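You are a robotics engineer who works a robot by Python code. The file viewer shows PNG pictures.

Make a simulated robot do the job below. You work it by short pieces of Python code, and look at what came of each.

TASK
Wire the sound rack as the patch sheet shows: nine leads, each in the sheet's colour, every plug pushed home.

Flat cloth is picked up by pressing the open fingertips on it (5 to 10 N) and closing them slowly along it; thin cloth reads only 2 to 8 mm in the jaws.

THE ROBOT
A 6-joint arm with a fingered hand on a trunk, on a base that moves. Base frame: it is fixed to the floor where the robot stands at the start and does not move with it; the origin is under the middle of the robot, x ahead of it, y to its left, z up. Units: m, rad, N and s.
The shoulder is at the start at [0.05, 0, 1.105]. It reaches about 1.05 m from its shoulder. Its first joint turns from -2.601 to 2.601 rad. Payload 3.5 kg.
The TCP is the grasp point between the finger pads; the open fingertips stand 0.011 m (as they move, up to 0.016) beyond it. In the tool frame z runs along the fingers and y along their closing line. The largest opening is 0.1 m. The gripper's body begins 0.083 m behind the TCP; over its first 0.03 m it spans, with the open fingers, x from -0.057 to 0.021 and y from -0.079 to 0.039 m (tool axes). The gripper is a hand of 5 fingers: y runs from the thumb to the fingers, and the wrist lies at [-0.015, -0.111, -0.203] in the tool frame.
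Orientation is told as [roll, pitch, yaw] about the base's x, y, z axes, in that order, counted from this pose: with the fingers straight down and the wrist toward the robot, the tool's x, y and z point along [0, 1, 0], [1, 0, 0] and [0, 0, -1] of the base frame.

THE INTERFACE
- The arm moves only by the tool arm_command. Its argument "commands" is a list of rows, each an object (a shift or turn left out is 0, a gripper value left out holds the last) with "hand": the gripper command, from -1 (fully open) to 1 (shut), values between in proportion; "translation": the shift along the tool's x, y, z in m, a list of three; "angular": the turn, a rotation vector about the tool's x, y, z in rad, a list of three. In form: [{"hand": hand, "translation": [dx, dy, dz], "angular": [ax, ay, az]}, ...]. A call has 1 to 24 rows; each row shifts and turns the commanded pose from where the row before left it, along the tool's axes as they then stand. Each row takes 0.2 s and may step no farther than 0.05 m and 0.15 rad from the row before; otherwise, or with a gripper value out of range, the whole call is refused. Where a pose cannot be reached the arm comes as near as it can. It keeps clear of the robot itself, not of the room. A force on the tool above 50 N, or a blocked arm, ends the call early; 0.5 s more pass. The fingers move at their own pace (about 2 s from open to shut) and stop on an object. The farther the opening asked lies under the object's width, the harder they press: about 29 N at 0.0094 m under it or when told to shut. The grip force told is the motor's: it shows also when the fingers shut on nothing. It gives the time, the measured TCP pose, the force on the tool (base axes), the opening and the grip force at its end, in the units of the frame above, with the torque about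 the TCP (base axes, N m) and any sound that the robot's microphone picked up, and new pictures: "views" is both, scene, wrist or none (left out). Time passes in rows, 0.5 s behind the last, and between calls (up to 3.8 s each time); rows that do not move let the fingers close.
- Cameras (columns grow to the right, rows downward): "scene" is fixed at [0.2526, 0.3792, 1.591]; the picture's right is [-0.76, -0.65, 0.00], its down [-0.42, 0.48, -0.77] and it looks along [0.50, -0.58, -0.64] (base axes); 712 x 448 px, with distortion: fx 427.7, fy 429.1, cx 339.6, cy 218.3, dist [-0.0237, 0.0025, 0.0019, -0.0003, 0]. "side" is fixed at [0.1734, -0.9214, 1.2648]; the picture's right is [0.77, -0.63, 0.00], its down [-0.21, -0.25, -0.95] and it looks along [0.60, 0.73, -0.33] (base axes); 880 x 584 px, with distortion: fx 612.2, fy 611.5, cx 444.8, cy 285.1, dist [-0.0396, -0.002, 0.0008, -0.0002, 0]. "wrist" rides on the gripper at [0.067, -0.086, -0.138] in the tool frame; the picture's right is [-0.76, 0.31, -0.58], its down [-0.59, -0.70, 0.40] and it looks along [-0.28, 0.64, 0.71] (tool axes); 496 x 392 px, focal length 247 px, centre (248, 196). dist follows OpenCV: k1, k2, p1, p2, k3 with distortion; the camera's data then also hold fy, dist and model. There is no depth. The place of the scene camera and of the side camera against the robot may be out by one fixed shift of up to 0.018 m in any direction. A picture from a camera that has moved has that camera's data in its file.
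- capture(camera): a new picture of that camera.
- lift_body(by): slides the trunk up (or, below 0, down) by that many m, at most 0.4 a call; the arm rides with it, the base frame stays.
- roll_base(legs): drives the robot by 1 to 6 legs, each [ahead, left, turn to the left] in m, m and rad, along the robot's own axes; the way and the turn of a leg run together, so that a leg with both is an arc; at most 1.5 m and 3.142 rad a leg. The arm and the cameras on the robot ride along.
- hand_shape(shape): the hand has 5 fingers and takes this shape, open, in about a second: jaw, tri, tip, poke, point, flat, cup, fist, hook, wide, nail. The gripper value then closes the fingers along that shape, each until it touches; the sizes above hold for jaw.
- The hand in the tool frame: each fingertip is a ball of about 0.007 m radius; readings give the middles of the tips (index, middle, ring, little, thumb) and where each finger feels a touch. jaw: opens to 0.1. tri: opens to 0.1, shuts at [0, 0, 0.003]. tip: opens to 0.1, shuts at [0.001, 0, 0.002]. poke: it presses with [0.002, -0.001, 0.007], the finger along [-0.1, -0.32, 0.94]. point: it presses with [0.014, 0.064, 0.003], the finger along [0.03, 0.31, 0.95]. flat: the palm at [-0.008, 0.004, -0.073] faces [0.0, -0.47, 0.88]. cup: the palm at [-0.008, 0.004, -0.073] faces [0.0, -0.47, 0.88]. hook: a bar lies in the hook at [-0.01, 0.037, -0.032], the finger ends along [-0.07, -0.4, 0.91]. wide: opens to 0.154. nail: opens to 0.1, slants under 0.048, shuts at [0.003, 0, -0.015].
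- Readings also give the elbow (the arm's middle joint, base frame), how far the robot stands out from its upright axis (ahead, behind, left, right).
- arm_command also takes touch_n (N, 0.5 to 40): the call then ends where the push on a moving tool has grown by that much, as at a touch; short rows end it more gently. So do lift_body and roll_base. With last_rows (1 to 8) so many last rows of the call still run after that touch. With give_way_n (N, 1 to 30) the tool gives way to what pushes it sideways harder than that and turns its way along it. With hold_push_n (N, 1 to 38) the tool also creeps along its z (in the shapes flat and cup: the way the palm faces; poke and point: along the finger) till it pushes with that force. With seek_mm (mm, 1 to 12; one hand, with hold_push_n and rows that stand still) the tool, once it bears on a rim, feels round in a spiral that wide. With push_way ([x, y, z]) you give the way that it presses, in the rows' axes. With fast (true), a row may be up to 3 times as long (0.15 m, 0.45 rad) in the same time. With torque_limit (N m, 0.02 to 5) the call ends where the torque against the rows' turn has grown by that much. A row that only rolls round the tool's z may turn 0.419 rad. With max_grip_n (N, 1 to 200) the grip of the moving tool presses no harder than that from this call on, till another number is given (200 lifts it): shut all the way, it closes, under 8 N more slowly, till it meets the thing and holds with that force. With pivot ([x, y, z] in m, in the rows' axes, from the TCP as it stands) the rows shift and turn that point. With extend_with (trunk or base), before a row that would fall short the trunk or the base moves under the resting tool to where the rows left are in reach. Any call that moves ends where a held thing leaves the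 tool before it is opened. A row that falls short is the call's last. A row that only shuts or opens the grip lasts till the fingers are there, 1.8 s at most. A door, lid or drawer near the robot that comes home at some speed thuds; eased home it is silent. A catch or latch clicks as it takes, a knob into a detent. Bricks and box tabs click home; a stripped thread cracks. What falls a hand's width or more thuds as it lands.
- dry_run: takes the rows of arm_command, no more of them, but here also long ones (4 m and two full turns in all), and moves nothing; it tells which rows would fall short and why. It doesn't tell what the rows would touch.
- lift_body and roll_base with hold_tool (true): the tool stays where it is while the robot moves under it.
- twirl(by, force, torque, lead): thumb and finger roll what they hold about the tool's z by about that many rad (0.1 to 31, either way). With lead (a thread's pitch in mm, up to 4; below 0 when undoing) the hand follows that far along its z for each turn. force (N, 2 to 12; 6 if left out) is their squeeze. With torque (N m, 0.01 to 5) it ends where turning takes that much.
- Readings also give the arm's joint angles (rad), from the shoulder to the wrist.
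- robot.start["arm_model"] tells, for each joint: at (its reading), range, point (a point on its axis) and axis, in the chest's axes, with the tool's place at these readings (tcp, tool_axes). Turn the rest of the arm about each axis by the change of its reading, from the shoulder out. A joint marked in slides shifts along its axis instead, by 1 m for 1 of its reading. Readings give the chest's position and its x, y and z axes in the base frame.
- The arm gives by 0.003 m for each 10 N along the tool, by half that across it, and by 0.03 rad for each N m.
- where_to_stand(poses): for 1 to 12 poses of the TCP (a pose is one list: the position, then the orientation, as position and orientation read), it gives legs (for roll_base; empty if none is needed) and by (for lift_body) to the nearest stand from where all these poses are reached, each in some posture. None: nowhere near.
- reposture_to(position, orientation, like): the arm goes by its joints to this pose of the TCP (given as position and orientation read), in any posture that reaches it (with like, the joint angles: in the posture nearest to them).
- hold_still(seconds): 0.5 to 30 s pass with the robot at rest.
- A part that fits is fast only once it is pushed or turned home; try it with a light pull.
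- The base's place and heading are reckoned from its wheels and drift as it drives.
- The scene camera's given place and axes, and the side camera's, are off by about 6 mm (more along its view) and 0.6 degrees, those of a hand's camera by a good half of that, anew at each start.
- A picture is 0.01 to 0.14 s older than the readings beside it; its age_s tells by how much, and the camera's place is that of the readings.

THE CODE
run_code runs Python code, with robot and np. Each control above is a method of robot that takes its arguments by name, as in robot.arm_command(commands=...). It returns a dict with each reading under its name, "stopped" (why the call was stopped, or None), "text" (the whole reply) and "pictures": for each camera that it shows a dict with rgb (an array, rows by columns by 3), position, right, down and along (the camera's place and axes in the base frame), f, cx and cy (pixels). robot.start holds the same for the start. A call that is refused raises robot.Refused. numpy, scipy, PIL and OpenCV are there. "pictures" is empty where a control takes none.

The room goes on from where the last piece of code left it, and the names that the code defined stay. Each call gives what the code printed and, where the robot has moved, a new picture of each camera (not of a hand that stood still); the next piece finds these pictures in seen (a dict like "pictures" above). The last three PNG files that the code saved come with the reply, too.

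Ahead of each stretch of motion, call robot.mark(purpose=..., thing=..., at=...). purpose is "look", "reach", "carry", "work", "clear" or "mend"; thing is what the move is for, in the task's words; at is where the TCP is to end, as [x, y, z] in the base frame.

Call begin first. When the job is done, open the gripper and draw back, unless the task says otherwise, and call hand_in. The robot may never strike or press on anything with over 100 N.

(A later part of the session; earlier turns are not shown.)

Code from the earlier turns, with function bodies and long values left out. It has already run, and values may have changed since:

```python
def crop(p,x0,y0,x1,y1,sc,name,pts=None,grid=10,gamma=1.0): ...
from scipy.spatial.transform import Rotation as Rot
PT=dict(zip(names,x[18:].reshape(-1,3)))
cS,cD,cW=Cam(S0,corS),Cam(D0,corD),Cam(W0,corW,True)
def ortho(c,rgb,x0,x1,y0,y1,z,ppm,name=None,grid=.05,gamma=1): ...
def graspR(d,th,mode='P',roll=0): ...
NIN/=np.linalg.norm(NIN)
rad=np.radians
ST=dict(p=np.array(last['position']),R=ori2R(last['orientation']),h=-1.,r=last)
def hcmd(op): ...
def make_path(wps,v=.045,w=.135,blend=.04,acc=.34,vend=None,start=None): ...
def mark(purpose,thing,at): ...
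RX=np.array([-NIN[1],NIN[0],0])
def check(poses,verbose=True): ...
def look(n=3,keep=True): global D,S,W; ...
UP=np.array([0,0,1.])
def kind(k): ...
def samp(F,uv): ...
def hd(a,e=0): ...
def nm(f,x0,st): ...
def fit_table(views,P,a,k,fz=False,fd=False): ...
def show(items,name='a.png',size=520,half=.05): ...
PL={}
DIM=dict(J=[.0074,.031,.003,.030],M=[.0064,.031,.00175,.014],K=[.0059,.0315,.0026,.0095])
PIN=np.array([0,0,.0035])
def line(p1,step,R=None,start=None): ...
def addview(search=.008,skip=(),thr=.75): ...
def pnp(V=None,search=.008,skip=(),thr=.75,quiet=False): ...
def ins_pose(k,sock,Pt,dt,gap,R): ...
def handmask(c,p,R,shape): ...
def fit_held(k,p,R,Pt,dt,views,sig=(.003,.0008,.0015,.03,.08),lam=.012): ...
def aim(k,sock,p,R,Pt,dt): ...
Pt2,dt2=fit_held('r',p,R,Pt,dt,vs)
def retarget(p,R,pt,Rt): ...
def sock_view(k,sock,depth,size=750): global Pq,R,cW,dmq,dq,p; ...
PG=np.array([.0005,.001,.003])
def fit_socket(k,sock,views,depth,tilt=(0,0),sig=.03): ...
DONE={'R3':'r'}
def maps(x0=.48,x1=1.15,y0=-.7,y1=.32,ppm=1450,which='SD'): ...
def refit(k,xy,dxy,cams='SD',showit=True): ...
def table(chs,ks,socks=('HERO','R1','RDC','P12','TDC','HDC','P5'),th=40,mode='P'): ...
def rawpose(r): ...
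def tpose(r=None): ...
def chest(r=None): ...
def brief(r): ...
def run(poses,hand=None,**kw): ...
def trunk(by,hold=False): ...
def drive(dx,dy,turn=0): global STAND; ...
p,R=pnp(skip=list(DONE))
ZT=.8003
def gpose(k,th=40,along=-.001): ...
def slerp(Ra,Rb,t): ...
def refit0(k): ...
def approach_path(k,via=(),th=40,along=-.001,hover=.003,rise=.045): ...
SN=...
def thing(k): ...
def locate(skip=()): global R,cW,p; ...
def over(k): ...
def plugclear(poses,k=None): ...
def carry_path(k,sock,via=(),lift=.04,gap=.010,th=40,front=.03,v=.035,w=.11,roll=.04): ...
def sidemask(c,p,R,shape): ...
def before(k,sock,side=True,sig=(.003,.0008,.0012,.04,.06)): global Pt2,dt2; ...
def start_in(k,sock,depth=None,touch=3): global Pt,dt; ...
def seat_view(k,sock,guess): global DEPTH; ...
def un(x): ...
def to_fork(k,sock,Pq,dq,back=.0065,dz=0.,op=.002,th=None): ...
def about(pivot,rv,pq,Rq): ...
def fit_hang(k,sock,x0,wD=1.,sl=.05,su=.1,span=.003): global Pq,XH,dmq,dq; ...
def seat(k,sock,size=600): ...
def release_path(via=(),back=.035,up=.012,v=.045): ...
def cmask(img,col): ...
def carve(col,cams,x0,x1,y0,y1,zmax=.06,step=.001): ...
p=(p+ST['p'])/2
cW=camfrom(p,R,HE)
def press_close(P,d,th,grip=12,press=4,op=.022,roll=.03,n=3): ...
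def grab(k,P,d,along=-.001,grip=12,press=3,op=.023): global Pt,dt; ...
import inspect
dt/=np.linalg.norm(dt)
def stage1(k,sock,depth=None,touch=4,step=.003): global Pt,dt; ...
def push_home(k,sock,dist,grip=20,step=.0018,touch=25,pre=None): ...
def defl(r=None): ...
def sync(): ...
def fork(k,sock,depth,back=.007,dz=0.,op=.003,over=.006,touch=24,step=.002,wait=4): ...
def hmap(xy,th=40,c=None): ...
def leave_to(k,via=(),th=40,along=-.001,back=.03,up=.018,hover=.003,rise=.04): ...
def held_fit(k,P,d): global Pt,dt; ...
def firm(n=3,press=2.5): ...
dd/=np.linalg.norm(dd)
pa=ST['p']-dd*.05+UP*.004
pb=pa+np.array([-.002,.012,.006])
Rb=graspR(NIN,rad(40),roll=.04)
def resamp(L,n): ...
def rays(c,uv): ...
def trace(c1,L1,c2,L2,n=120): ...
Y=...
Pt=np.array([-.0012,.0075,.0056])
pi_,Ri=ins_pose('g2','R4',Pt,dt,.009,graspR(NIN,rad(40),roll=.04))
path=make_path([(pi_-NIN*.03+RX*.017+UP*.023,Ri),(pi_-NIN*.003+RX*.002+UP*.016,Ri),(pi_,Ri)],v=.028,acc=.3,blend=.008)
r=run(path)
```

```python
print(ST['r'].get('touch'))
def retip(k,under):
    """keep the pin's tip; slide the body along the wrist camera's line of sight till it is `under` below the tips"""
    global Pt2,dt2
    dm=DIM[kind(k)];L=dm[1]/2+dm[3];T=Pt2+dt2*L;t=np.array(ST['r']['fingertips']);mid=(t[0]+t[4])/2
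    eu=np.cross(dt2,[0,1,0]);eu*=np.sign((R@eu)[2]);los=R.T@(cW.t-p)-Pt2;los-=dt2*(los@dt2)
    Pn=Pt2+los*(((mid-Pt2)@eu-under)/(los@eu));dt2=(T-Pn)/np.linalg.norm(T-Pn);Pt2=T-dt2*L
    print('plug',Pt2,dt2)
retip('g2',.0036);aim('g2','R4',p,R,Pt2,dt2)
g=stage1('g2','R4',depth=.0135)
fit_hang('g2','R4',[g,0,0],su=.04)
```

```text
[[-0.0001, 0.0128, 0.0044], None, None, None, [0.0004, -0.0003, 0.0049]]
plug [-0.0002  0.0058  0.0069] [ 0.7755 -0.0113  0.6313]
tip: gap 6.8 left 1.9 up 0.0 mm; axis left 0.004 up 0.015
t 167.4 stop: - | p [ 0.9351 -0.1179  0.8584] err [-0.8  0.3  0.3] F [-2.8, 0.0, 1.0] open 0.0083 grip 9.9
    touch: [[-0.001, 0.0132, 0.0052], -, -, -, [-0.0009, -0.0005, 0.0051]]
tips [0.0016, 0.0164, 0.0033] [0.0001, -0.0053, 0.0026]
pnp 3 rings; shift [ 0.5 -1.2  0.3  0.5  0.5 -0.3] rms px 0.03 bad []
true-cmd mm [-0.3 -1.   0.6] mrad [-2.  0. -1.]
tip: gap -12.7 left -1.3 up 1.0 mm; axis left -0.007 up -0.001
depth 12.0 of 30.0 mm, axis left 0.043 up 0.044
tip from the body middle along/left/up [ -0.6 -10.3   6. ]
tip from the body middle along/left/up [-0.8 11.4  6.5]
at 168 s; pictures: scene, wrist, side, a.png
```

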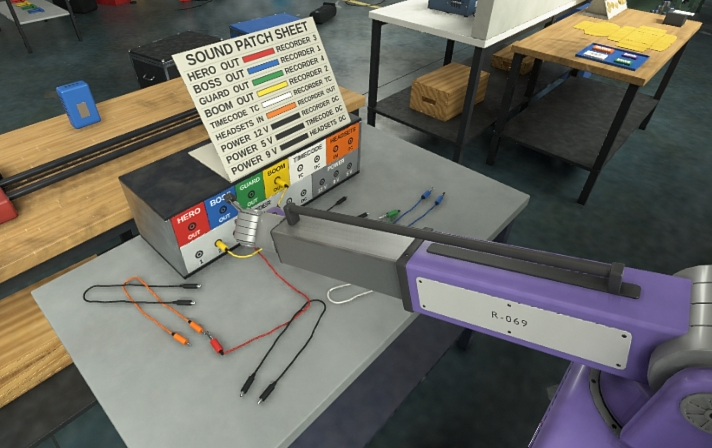

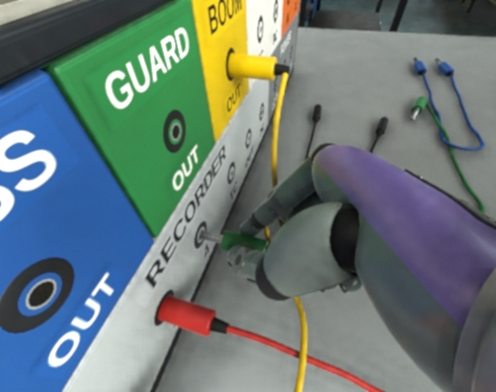

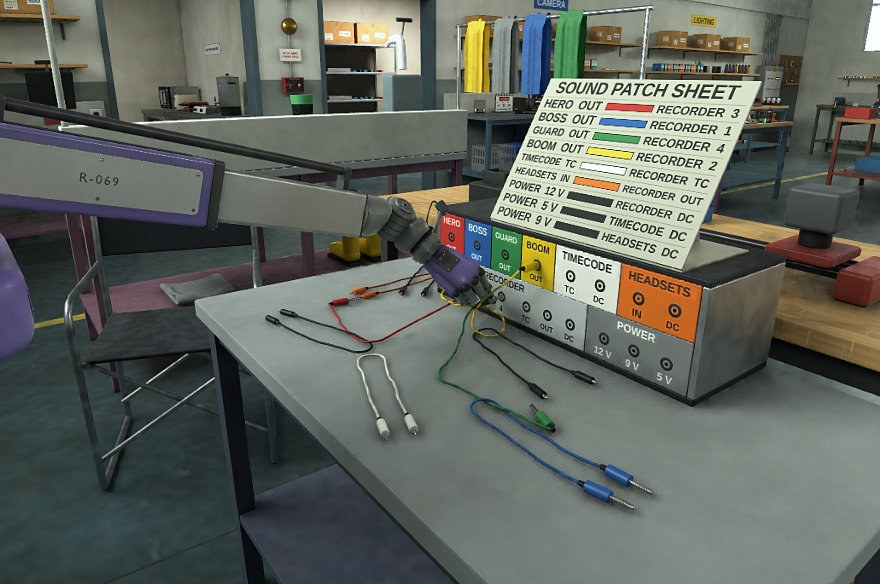

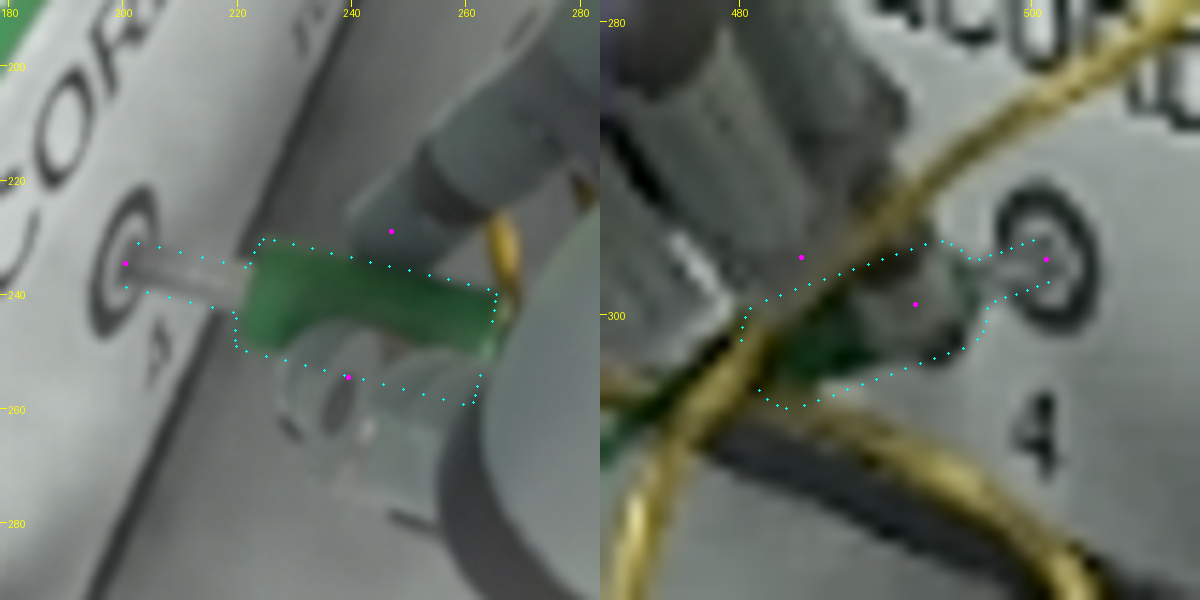

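```python
def go_fork(k,sock,depth,back=.0075,dz=-.0005,op=.002,wide=.026,side=0.):
    dm=DIM[kind(k)];gap=dm[3]-depth
    pn=PT[sock]-NIN*(gap+dm[1]+back)+UP*dz+RX*side-R@PG
    p1,R1=retarget(p,R,pn,R);p0=ST['p'].copy();e=p1-p0;lat=RX*(e@RX)
    path=[(p0+lat*.3,R1),(p0+lat,R1),(p0+lat+(e-lat)*.3,R1),(p0+lat+(e-lat)*.75,R1),(p1,R1),(p1,R1),(p1,R1)]
    mark('work',thing(k)+' into '+SN[sock],p1)
    r=run(path,hand=[hcmd(wide)]*5+[hcmd(op)]*2);ST['h']=hcmd(op)
    print('tips',r['fingertips'][0],r['fingertips'][4])
    robot.capture(camera='wrist');locate(skip=[sock]);fit_hang(k,sock,[depth,0,0],su=.04)
go_fork('g2','R4',.012)
```

```text
t 171.1 stop: - | p [ 0.913  -0.1197  0.8516] err [-0.9  1.1 -1.3] F [-0.8, 0.6, -0.2] open 0.0135 grip 5.5
    mean force: [-1.15, 0.21, -0.18]
    touch: [[0.0017, 0.0076, 0.0037], -, -, -, [0.0031, -0.0008, 0.0048]]
tips [0.0008, 0.0125, 0.0039] [0.0013, -0.0057, 0.0022]
pnp 3 rings; shift [ 0.5 -0.7  1.   0.2  0.6 -0.1] rms px 0.06 bad []
true-cmd mm [-0.4  0.3 -0.3] mrad [-2.  0.  1.]
depth 18.1 of 30.0 mm, axis left 0.021 up -0.000
tip from the body middle along/left/up [-28.9  -9.6  -2.4]
tip from the body middle along/left/up [-28.9   8.5  -0.1]
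at 171 s; pictures: scene, wrist, side, a.png
```

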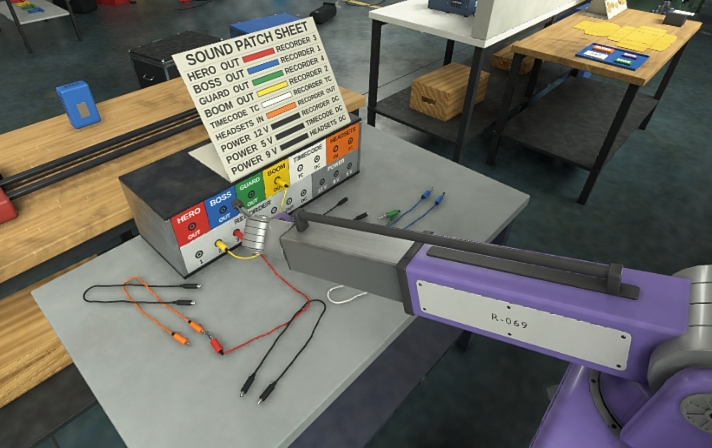

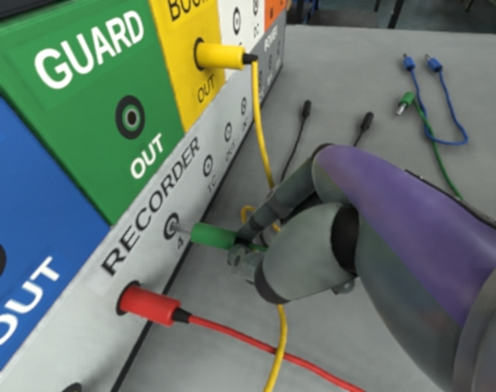

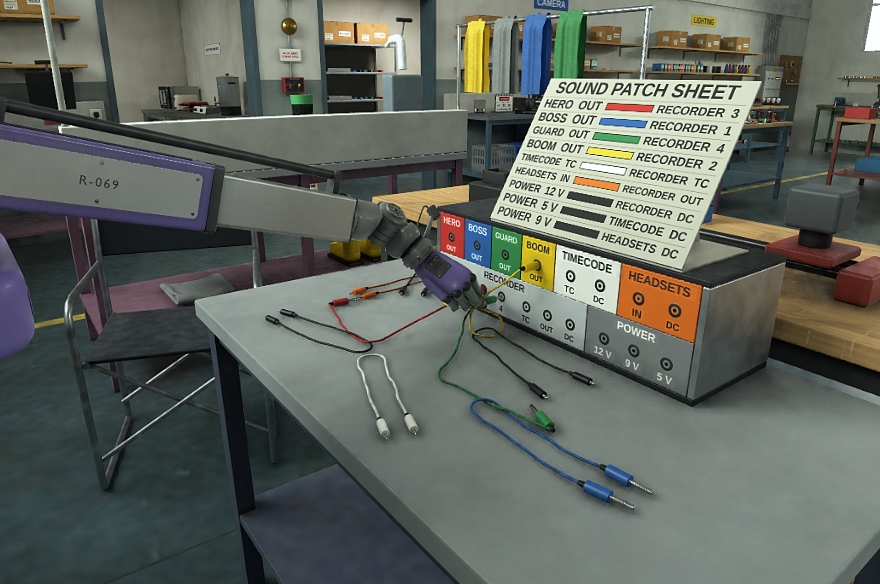

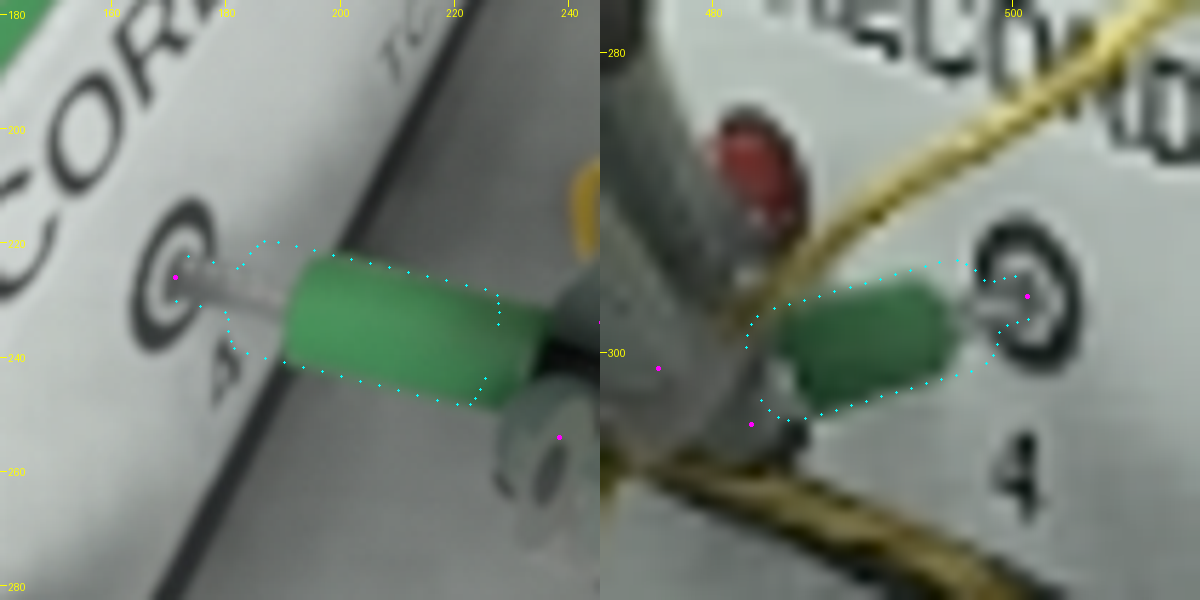

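```python
def fork_push(k,sock,dist,touch=26,step=.0025,auto=True):
    t=np.array(ST['r']['fingertips'])@R.T+p;e=(t[0]+t[4])/2-PT[sock];cor=-(e-NIN*(e@NIN))-UP*.0004
    print('correction mm',(cor*1e3).round(1))
    path=line(ST['p']+NIN*dist,step);path=[(q+cor*min(1,(i+1)/2),Rq) for i,(q,Rq) in enumerate(path)]
    mark('work',thing(k)+' into '+SN[sock],path[-1][0])
    r=run(path,touch_n=touch);print('tips',r['fingertips'][0],r['fingertips'][4])
    robot.capture(camera='wrist');locate(skip=[sock]);seat(k,sock);return r
r=fork_push('g2','R4',.0255)
```

```text
correction mm [0.  1.1 0.8]
t 173.8 stop: - | p [ 0.9333 -0.1205  0.856 ] err [-6.1  0.4  2.3] F [-13.7, 1.2, 1.2] open 0.0118 grip 5.1
    touch: [[0.0032, 0.0091, 0.0048], -, -, -, [0.0007, -0.002, 0.0043]]
    heard: snap
tips [0.0014, 0.0121, 0.0034] [-0.0019, -0.0057, 0.003]
pnp 3 rings; shift [ 1.4 -0.6 -1.3 -0.1  0.7 -1.7] rms px 0.06 bad []
true-cmd mm [-4.7 -0.3  1. ] mrad [-1. -0. -4.]
fingertip back/left/up from the socket [34.7 -9.5  0.5]
fingertip back/left/up from the socket [37.1  8.4 -0.6]
at 174 s; pictures: scene, wrist, side, a.png
```

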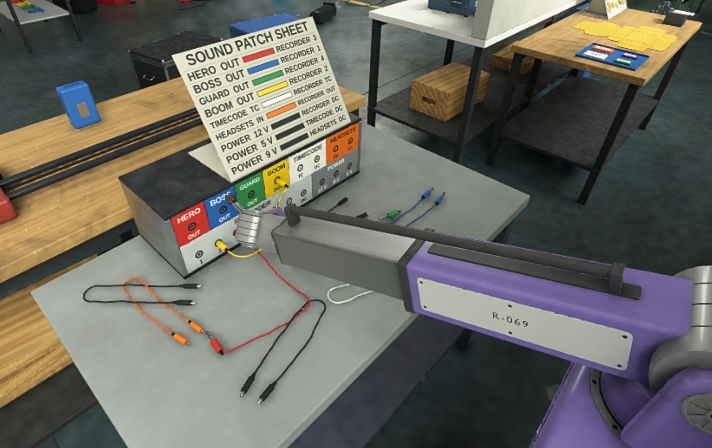

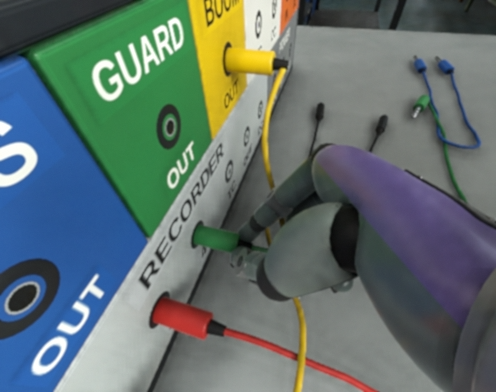

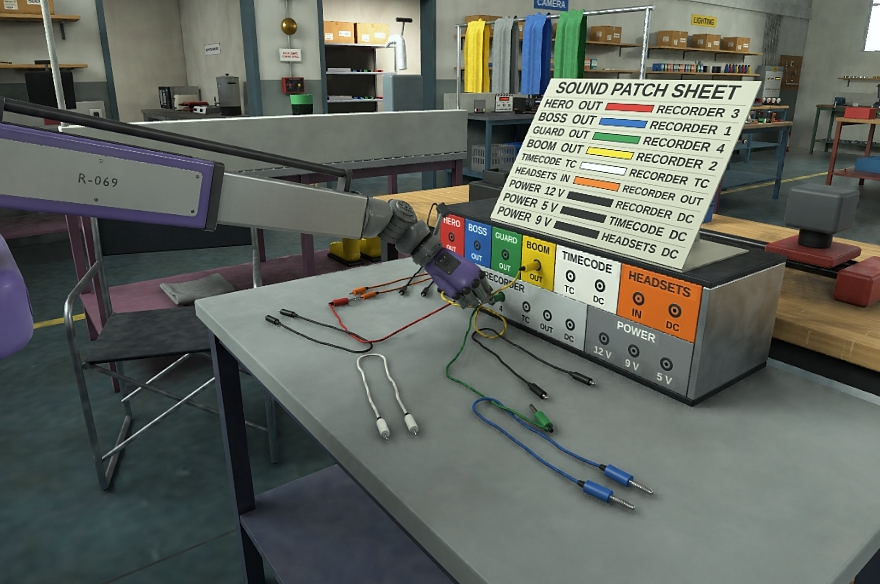

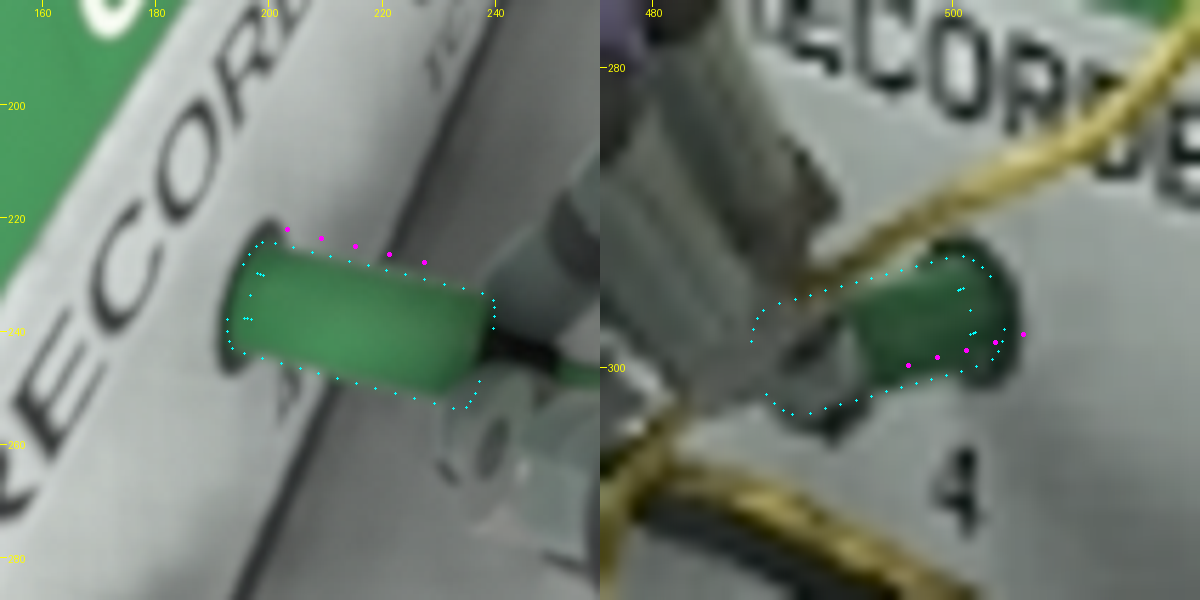

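```python
DONE['R4']='g'
ortho(cS,S['rgb'],.5,1.0,-.68,-.05,ZT+.007,1600,'b.png')
print(cD.onz((543,418),ZT+.0074),cD.onz((533,407),ZT+.0074),cW.onz((422,102),ZT+.0074))
show(refit('g1',cD.onz((543,419),ZT+.0074)[:2],[.4,.9],'SDW'))
```

```text
[ 0.7506 -0.4381  0.8077] [ 0.7622 -0.4082  0.8077] [ 0.7425 -0.4462  0.8077]
g1 [ 0.7447 -0.4425  0.8077] [0.3991 0.9169 0.    ]
at 174 s; pictures: b.png, a.png
```

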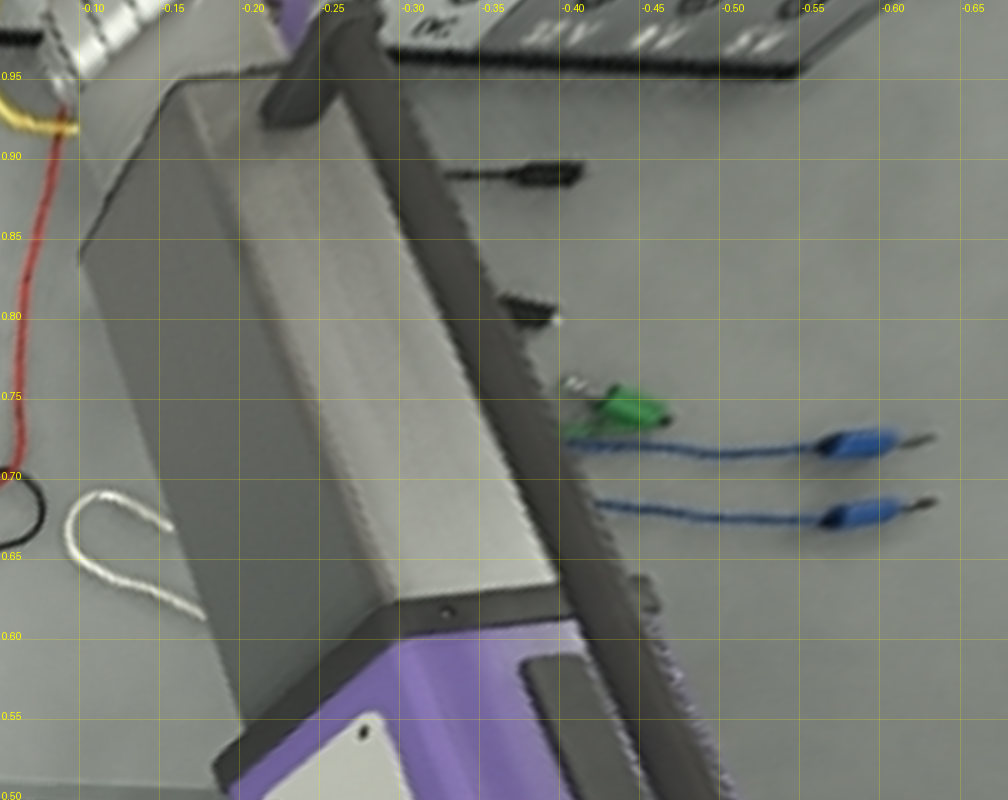

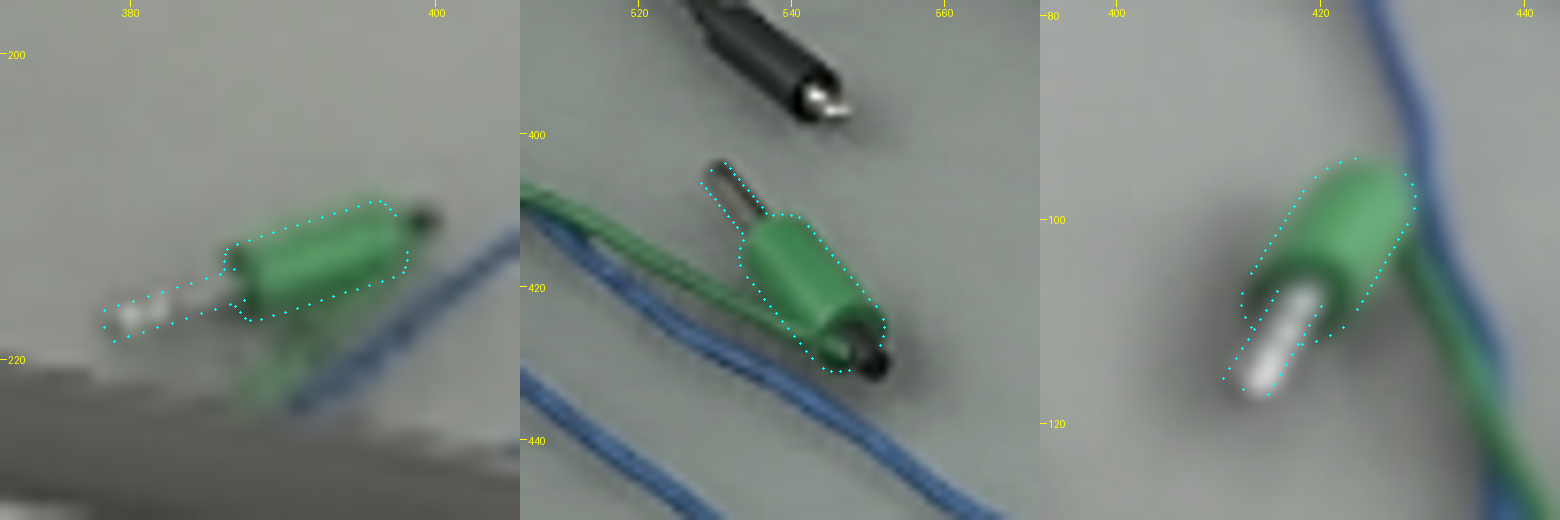

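```python
ST['p']=ST['p']+np.array([0,-.0003,-.0005])
def leave_wp(wp,back=.03,up=.018,op=.024,blend=.025):
    p0=ST['p']-NIN*.007
    rest=make_path([(p0-NIN*back+[0,0,up],ST['R'])]+wp,blend=blend,acc=.25,start=(p0,ST['R']))
    path=[((ST['p']+p0)/2,ST['R']),(p0,ST['R'])]+rest
    check(path);plugclear(path[4:]);return path,[hcmd(op)]*len(path)
P,d=PL['g1'];lf=np.cross(UP,d)
pg,Rg=gpose('g1',40,.016);pg=pg-lf*.003
path,hs=leave_wp([(np.array([.82,-.125,.91]),slerp(ST['R'],Rg,.15)),(np.array([.77,-.33,.90]),slerp(ST['R'],Rg,.8)),(pg+[0,0,.04],Rg),(pg+[0,0,.004],Rg)],op=.023)
mark('reach',thing('g1'),path[-1][0])
r=run(path,hs)
P,d=over('g1')
```

```text
17 rows; margin 0.361 (joint 3, row 8) max step [0.11 0.03 0.   0.05 0.44 0.16 0.56] end [ 0.73  1.23  0.    0.22  0.96 -0.95 -0.54] | table 0.016 (16, 10) rack 0.026 (0, 1)
gap to seated plugs 0.055, pin to rack 9.000
t 177.8 stop: - | p [ 0.7531 -0.433   0.818 ] err [ 0.1 -1.8  1.7] F [0.6, 0.7, -1.1] open 0.0256 grip 0.0
pnp 5 rings; shift [-0.1 -0.2  0.6 -0.3 -0.1 -0.4] rms px 0.03 bad []
true-cmd mm [-0.  -2.   2.3] mrad [ 1.  2. -6.]
planned plug from pinch along/left/up mm [-14.2   3.8  -8.2] turn -0.0
seen plug from pinch along/left/up mm [-13.6   6.   -8.2] turn -0.072
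at 178 s; pictures: scene, wrist, side, a.png
```

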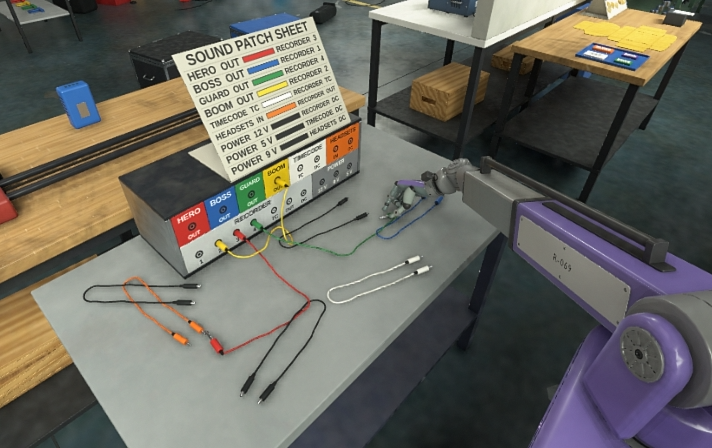

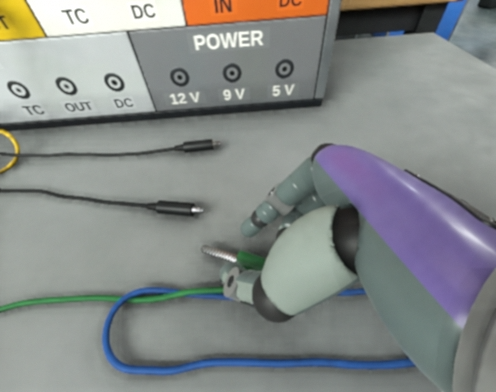

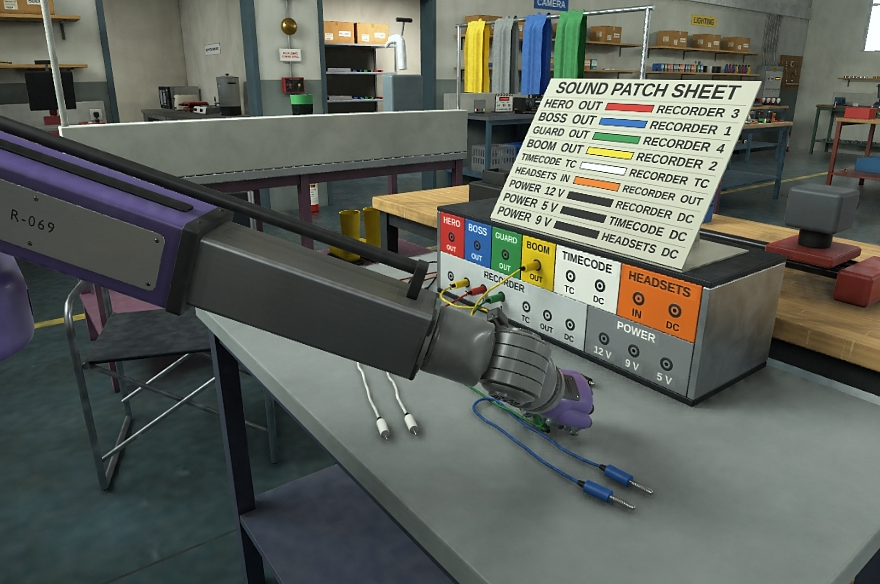

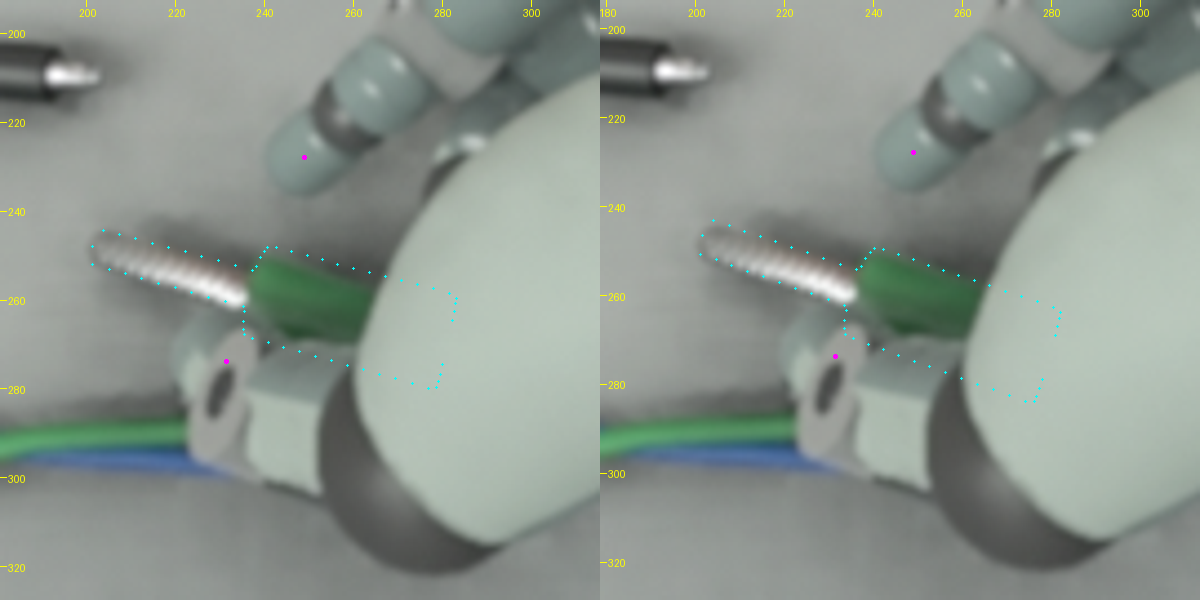

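```python
def grab2(k,P,d,along=-.001,left=.0007,grip=12,press=3,op=.023,n=5,roll=.04,th=None):
    sync();th=np.arcsin(np.clip(R[:,2]@d,-1,1)) if th is None else th
    Rg=graspR(d,th,roll=roll); tgt=P+d*along+np.cross(UP,d)*left-Rg@PIN; tgt[2]=ZT+.0100-(Rg@PIN)[2]
    p0=ST['p'].copy();e=tgt-p0;e[2]=min(0,e[2]+.003);ez=UP*e[2];eh=e-ez
    path=[(p0+ez*.8+eh*.2,slerp(R,Rg,.5)),(p0+ez+eh*.7,Rg),(p0+e,Rg)]+[(p0+e,Rg)]*(1+n)
    mark('reach',thing(k),tgt)
    r=run(path,[hcmd(op)]*4+[1]*n,hold_push_n=press,push_way=[float(v) for v in Rg.T@[0,0,-1.]],max_grip_n=grip);ST['h']=1.
    print('tips',r['fingertips'][0],r['fingertips'][4])
    held_fit(k,P,d)
grab2('g1',P,d,along=.003,left=-.0045)
```

```text
t 181.1 stop: - | p [ 0.7463 -0.441   0.8117] err [-1.   1.6 -4.3] F [0.0, 0.8, 2.4] open 0.0172 grip 12.4
    mean force: [0.13, 0.05, 1.93]
    touch: [[0.001, 0.0093, 0.0037], -, -, -, [-0.0009, -0.0058, 0.0033]]
tips [0.0015, 0.0119, 0.0033] [0.0003, -0.0112, 0.0021]
pnp 5 rings; shift [ 1.2 -1.1  0.1 -0.6 -1.9 -0.1] rms px 0.05 bad []
true-cmd mm [ 0.2  0.5 -4.2] mrad [-0. -3.  3.]
in hand [-0.0033 -0.0003  0.0025] [ 0.7664 -0.0508  0.6403] under the tips by 2.5 mm
at 181 s; pictures: scene, wrist, side, a.png
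```

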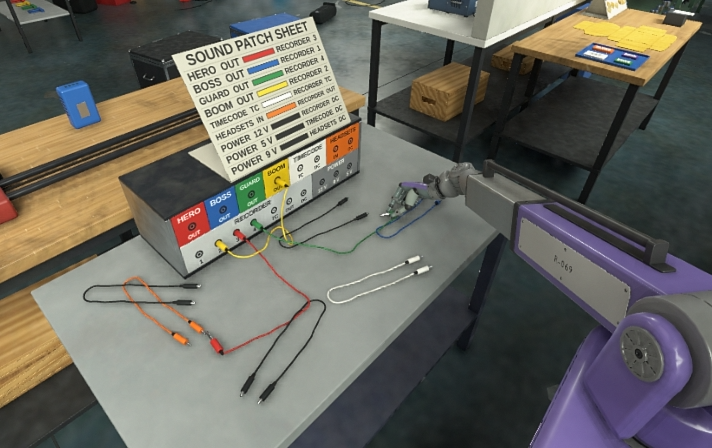

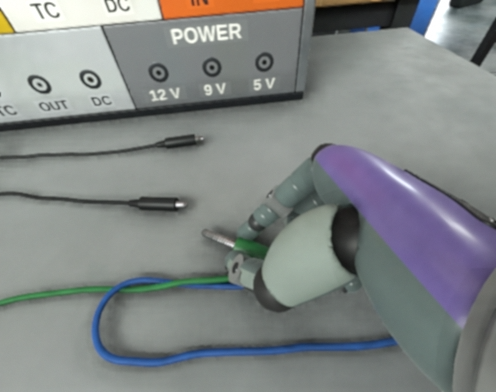

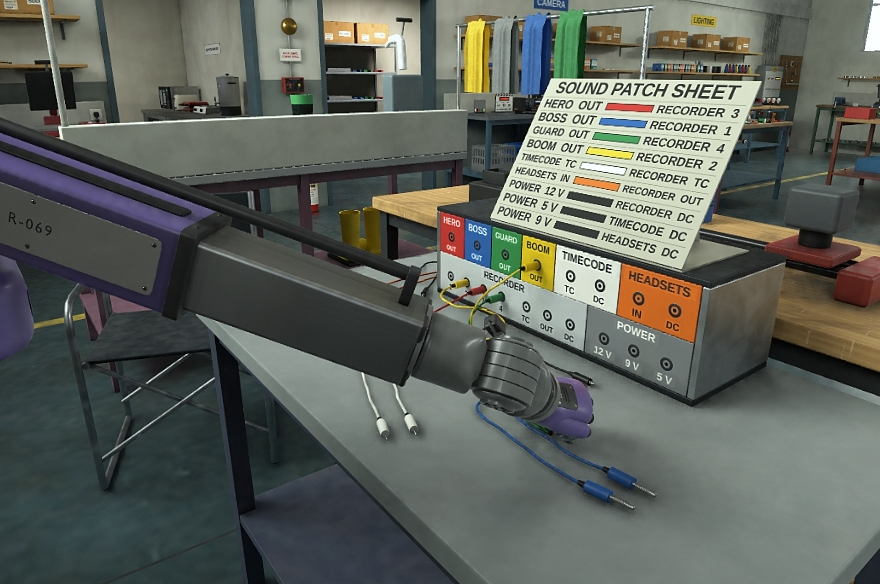

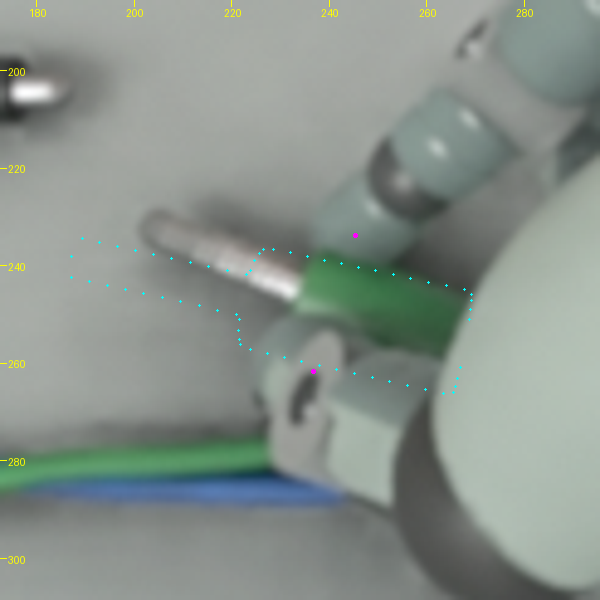

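```python
held_fit('g1',P-d*.009,Rot.from_rotvec([0,0,-.15]).apply(d))
t=np.array(ST['r']['fingertips']);print('along from centre',[(t[i]-Pt)@dt for i in(0,4)])
```

```text
pnp 5 rings; shift [ 1.2 -1.1  0.1 -0.6 -1.9 -0.1] rms px 0.05 bad []
true-cmd mm [ 0.6 -0.6  0.3] mrad [-0.  0.  0.]
in hand [-0.0089  0.     -0.0021] [0.763  0.1557 0.6274] under the tips by 2.5 mm
along from centre [np.float64(0.013166133296489184), np.float64(0.0079012455286555)]
at 181 s; pictures: a.png
```

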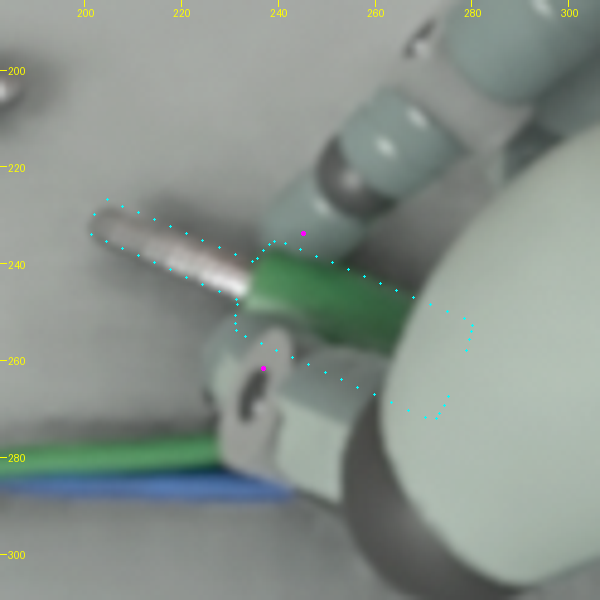

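```python
dt=np.array([.765,.08,.635]);dt/=np.linalg.norm(dt)
path=carry_path('g1','GUARD',via=[((.755,-.34,.875),.45),((.80,-.18,.945),.95)],lift=.025,gap=.010,th=40,front=.035,v=.038,w=.12)
mark('carry',thing('g1')+' to '+SN['GUARD'],path[-1][0])
r=run(path)
print(r['fingertips'][0],r['fingertips'][4])
robot.capture(camera='wrist')
before('g1','GUARD',sig=(.003,.001,.0012,.08,.06))
```

```text
18 rows; margin 0.295 (joint 3, row 9) max step [0.1  0.03 0.   0.03 0.38 0.13 0.48] end [-0.08  1.41  0.    0.21 -0.82 -0.95  2.2 ] | table 0.019 (0, 10) rack 0.036 (17, 0)
gap to seated plugs 0.048, pin to rack 0.010
t 185.1 stop: - | p [ 0.9232 -0.1294  0.9433] err [-1.5  0.5 -0.9] F [-0.1, -0.1, -0.4] open 0.0168 grip 11.3
    touch: [[0.0011, 0.0076, 0.0046], -, -, -, [-0.002, -0.0051, 0.0037]]
[0.0017, 0.0122, 0.0028] [-0.0006, -0.0101, 0.002]
pnp 4 rings; shift [ 0.4 -1.6  0.2  0.3 -0.2 -1.4] rms px 0.09 bad []
true-cmd mm [-1.1 -1.1 -0.6] mrad [0. 1. 8.]
held: along/side/up mm [ 2.3 -0.7 -2.3] yaw/pitch [-0.077  0.026]
tip: gap 8.8 left 1.5 up -1.7 mm; axis left 0.084 up 0.028
plug [-0.0086  0.0014  0.0011] [0.786  0.0036 0.6182] under the tips by 4.6 mm
at 185 s; pictures: scene, wrist, side, a.png
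```

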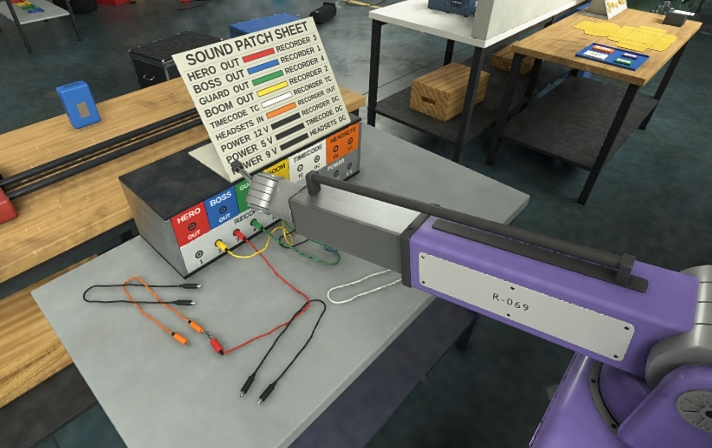

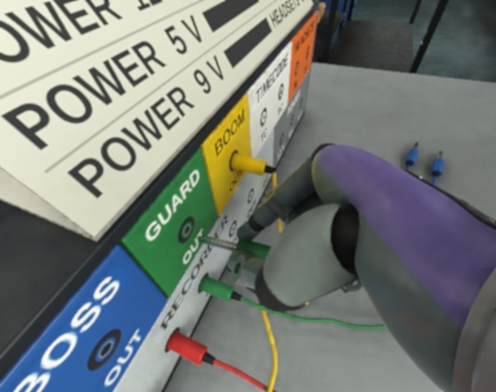

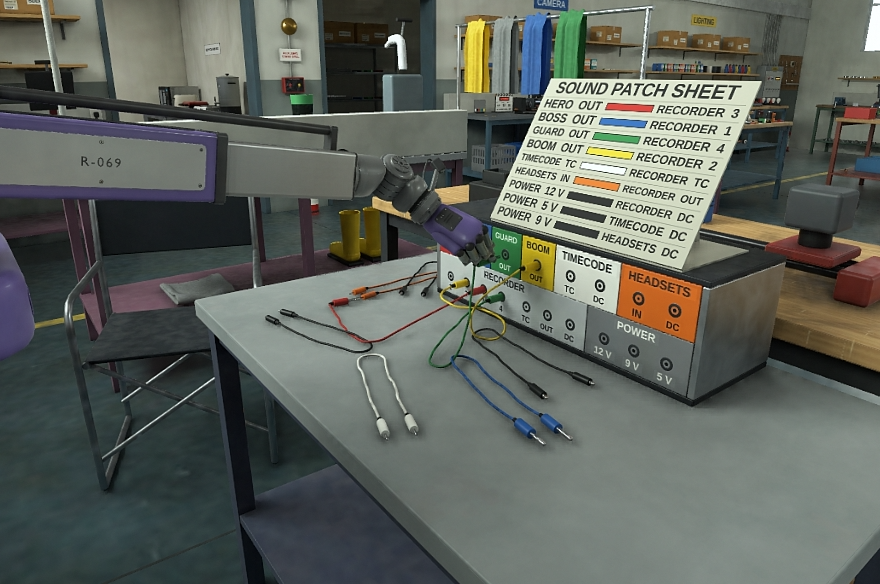

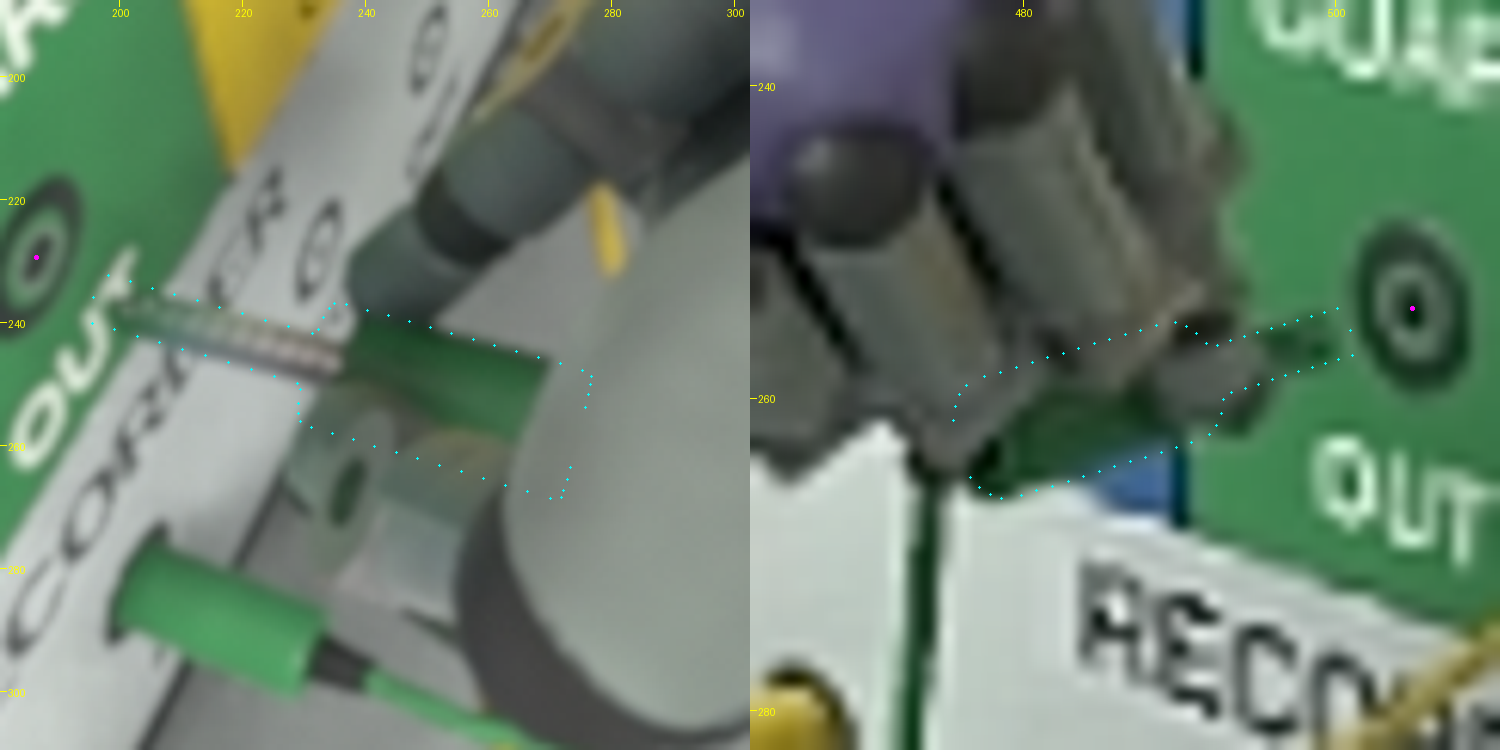

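```python
Pt2=Pt2-dt2*.0033;aim('g1','GUARD',p,R,Pt2,dt2)
g=stage1('g1','GUARD',depth=.0135)
fit_hang('g1','GUARD',[g,0,0],su=.04,span=.001)
```

```text
tip: gap 12.1 left 1.3 up -1.7 mm; axis left 0.084 up 0.028
t 187.5 stop: stopped in row 8: the force on the tool changed by as much as was asked; th | p [ 0.9457 -0.1286  0.9451] err [-4.8  0.6 -1.8] F [-0.9, -0.4, 1.3] open 0.0169 grip 12.1
    touch: [[0.001, 0.0077, 0.0039], -, -, -, [-0.0008, -0.0046, 0.0031]]
tips [0.0017, 0.0122, 0.0028] [0.0001, -0.0099, 0.0024]
no rings
true-cmd mm [ 0.   0.4 -1.8] mrad [-2. -1.  6.]
tip: gap -9.8 left 1.4 up -1.1 mm; axis left -0.002 up 0.002
depth 9.7 of 30.0 mm, axis left -0.052 up 0.030
tip from the body middle along/left/up [ 13.1 -11.3   4.1]
tip from the body middle along/left/up [10.4 10.8  4.3]
at 187 s; pictures: scene, wrist, side, a.png
```

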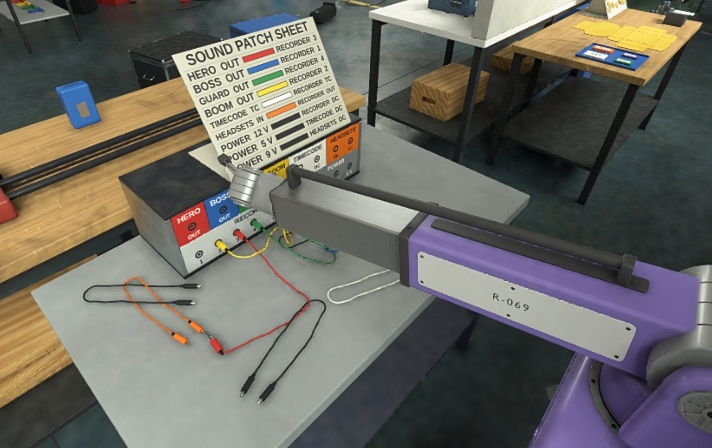

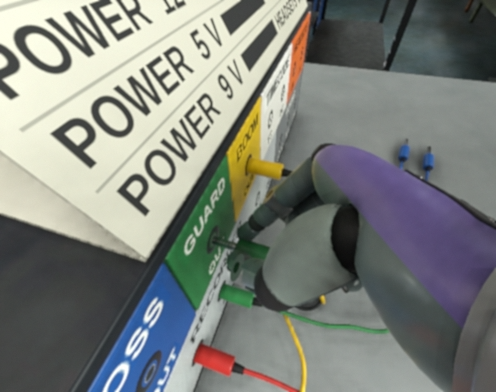

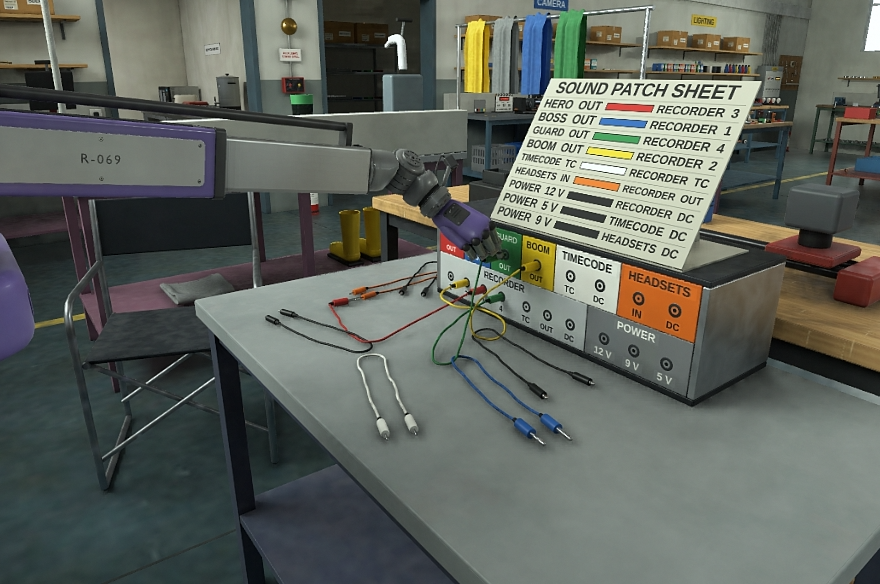

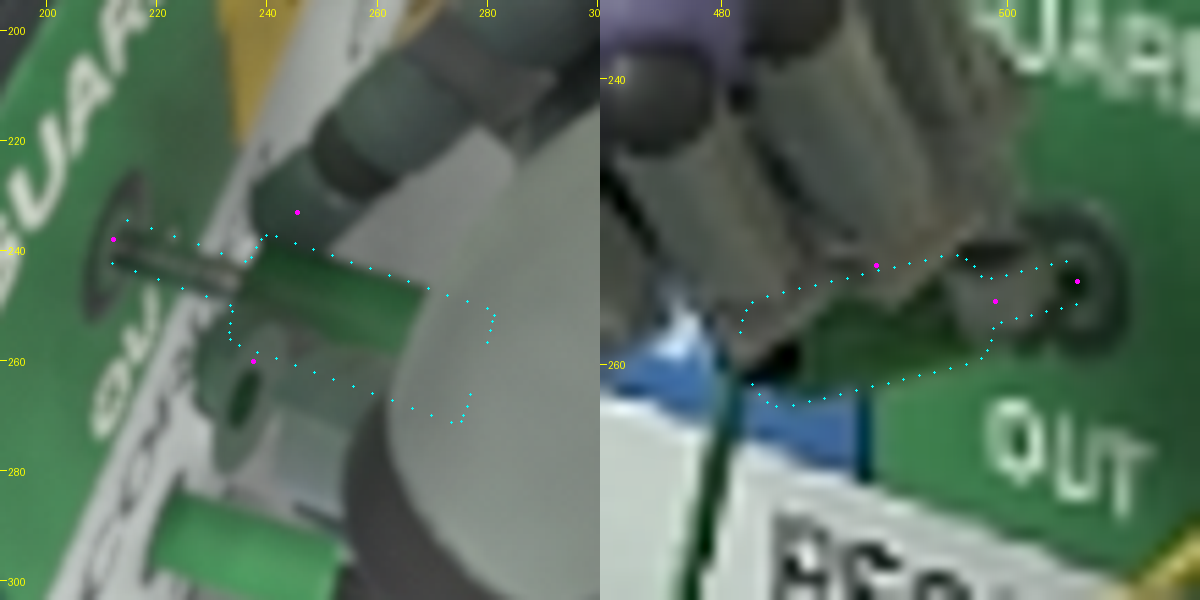

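```python
sync();go_fork('g1','GUARD',.010,back=.008,dz=-.001)
```

```text
t 192.4 stop: - | p [ 0.9116 -0.1288  0.9413] err [ 0.8 -0.   0.1] F [-0.4, 0.0, -0.5] open 0.0101 grip 0.1
    mean force: [-0.21, 0.21, 0.03]
tips [0.0019, 0.0113, 0.0024] [-0.0006, -0.0114, 0.0026]
pnp 1 rings; shift [ 0.7 -0.2  0.8 -0.1  0.1 -0.5] rms px 0.02 bad []
true-cmd mm [ 1.5 -0.2  0.9] mrad [2. 2. 0.]
depth 16.7 of 30.0 mm, axis left -0.002 up 0.035
tip from the body middle along/left/up [-27.9 -10.6   2.8]
tip from the body middle along/left/up [-29.8  12.2   2.1]
at 192 s; pictures: scene, wrist, side, a.png
```

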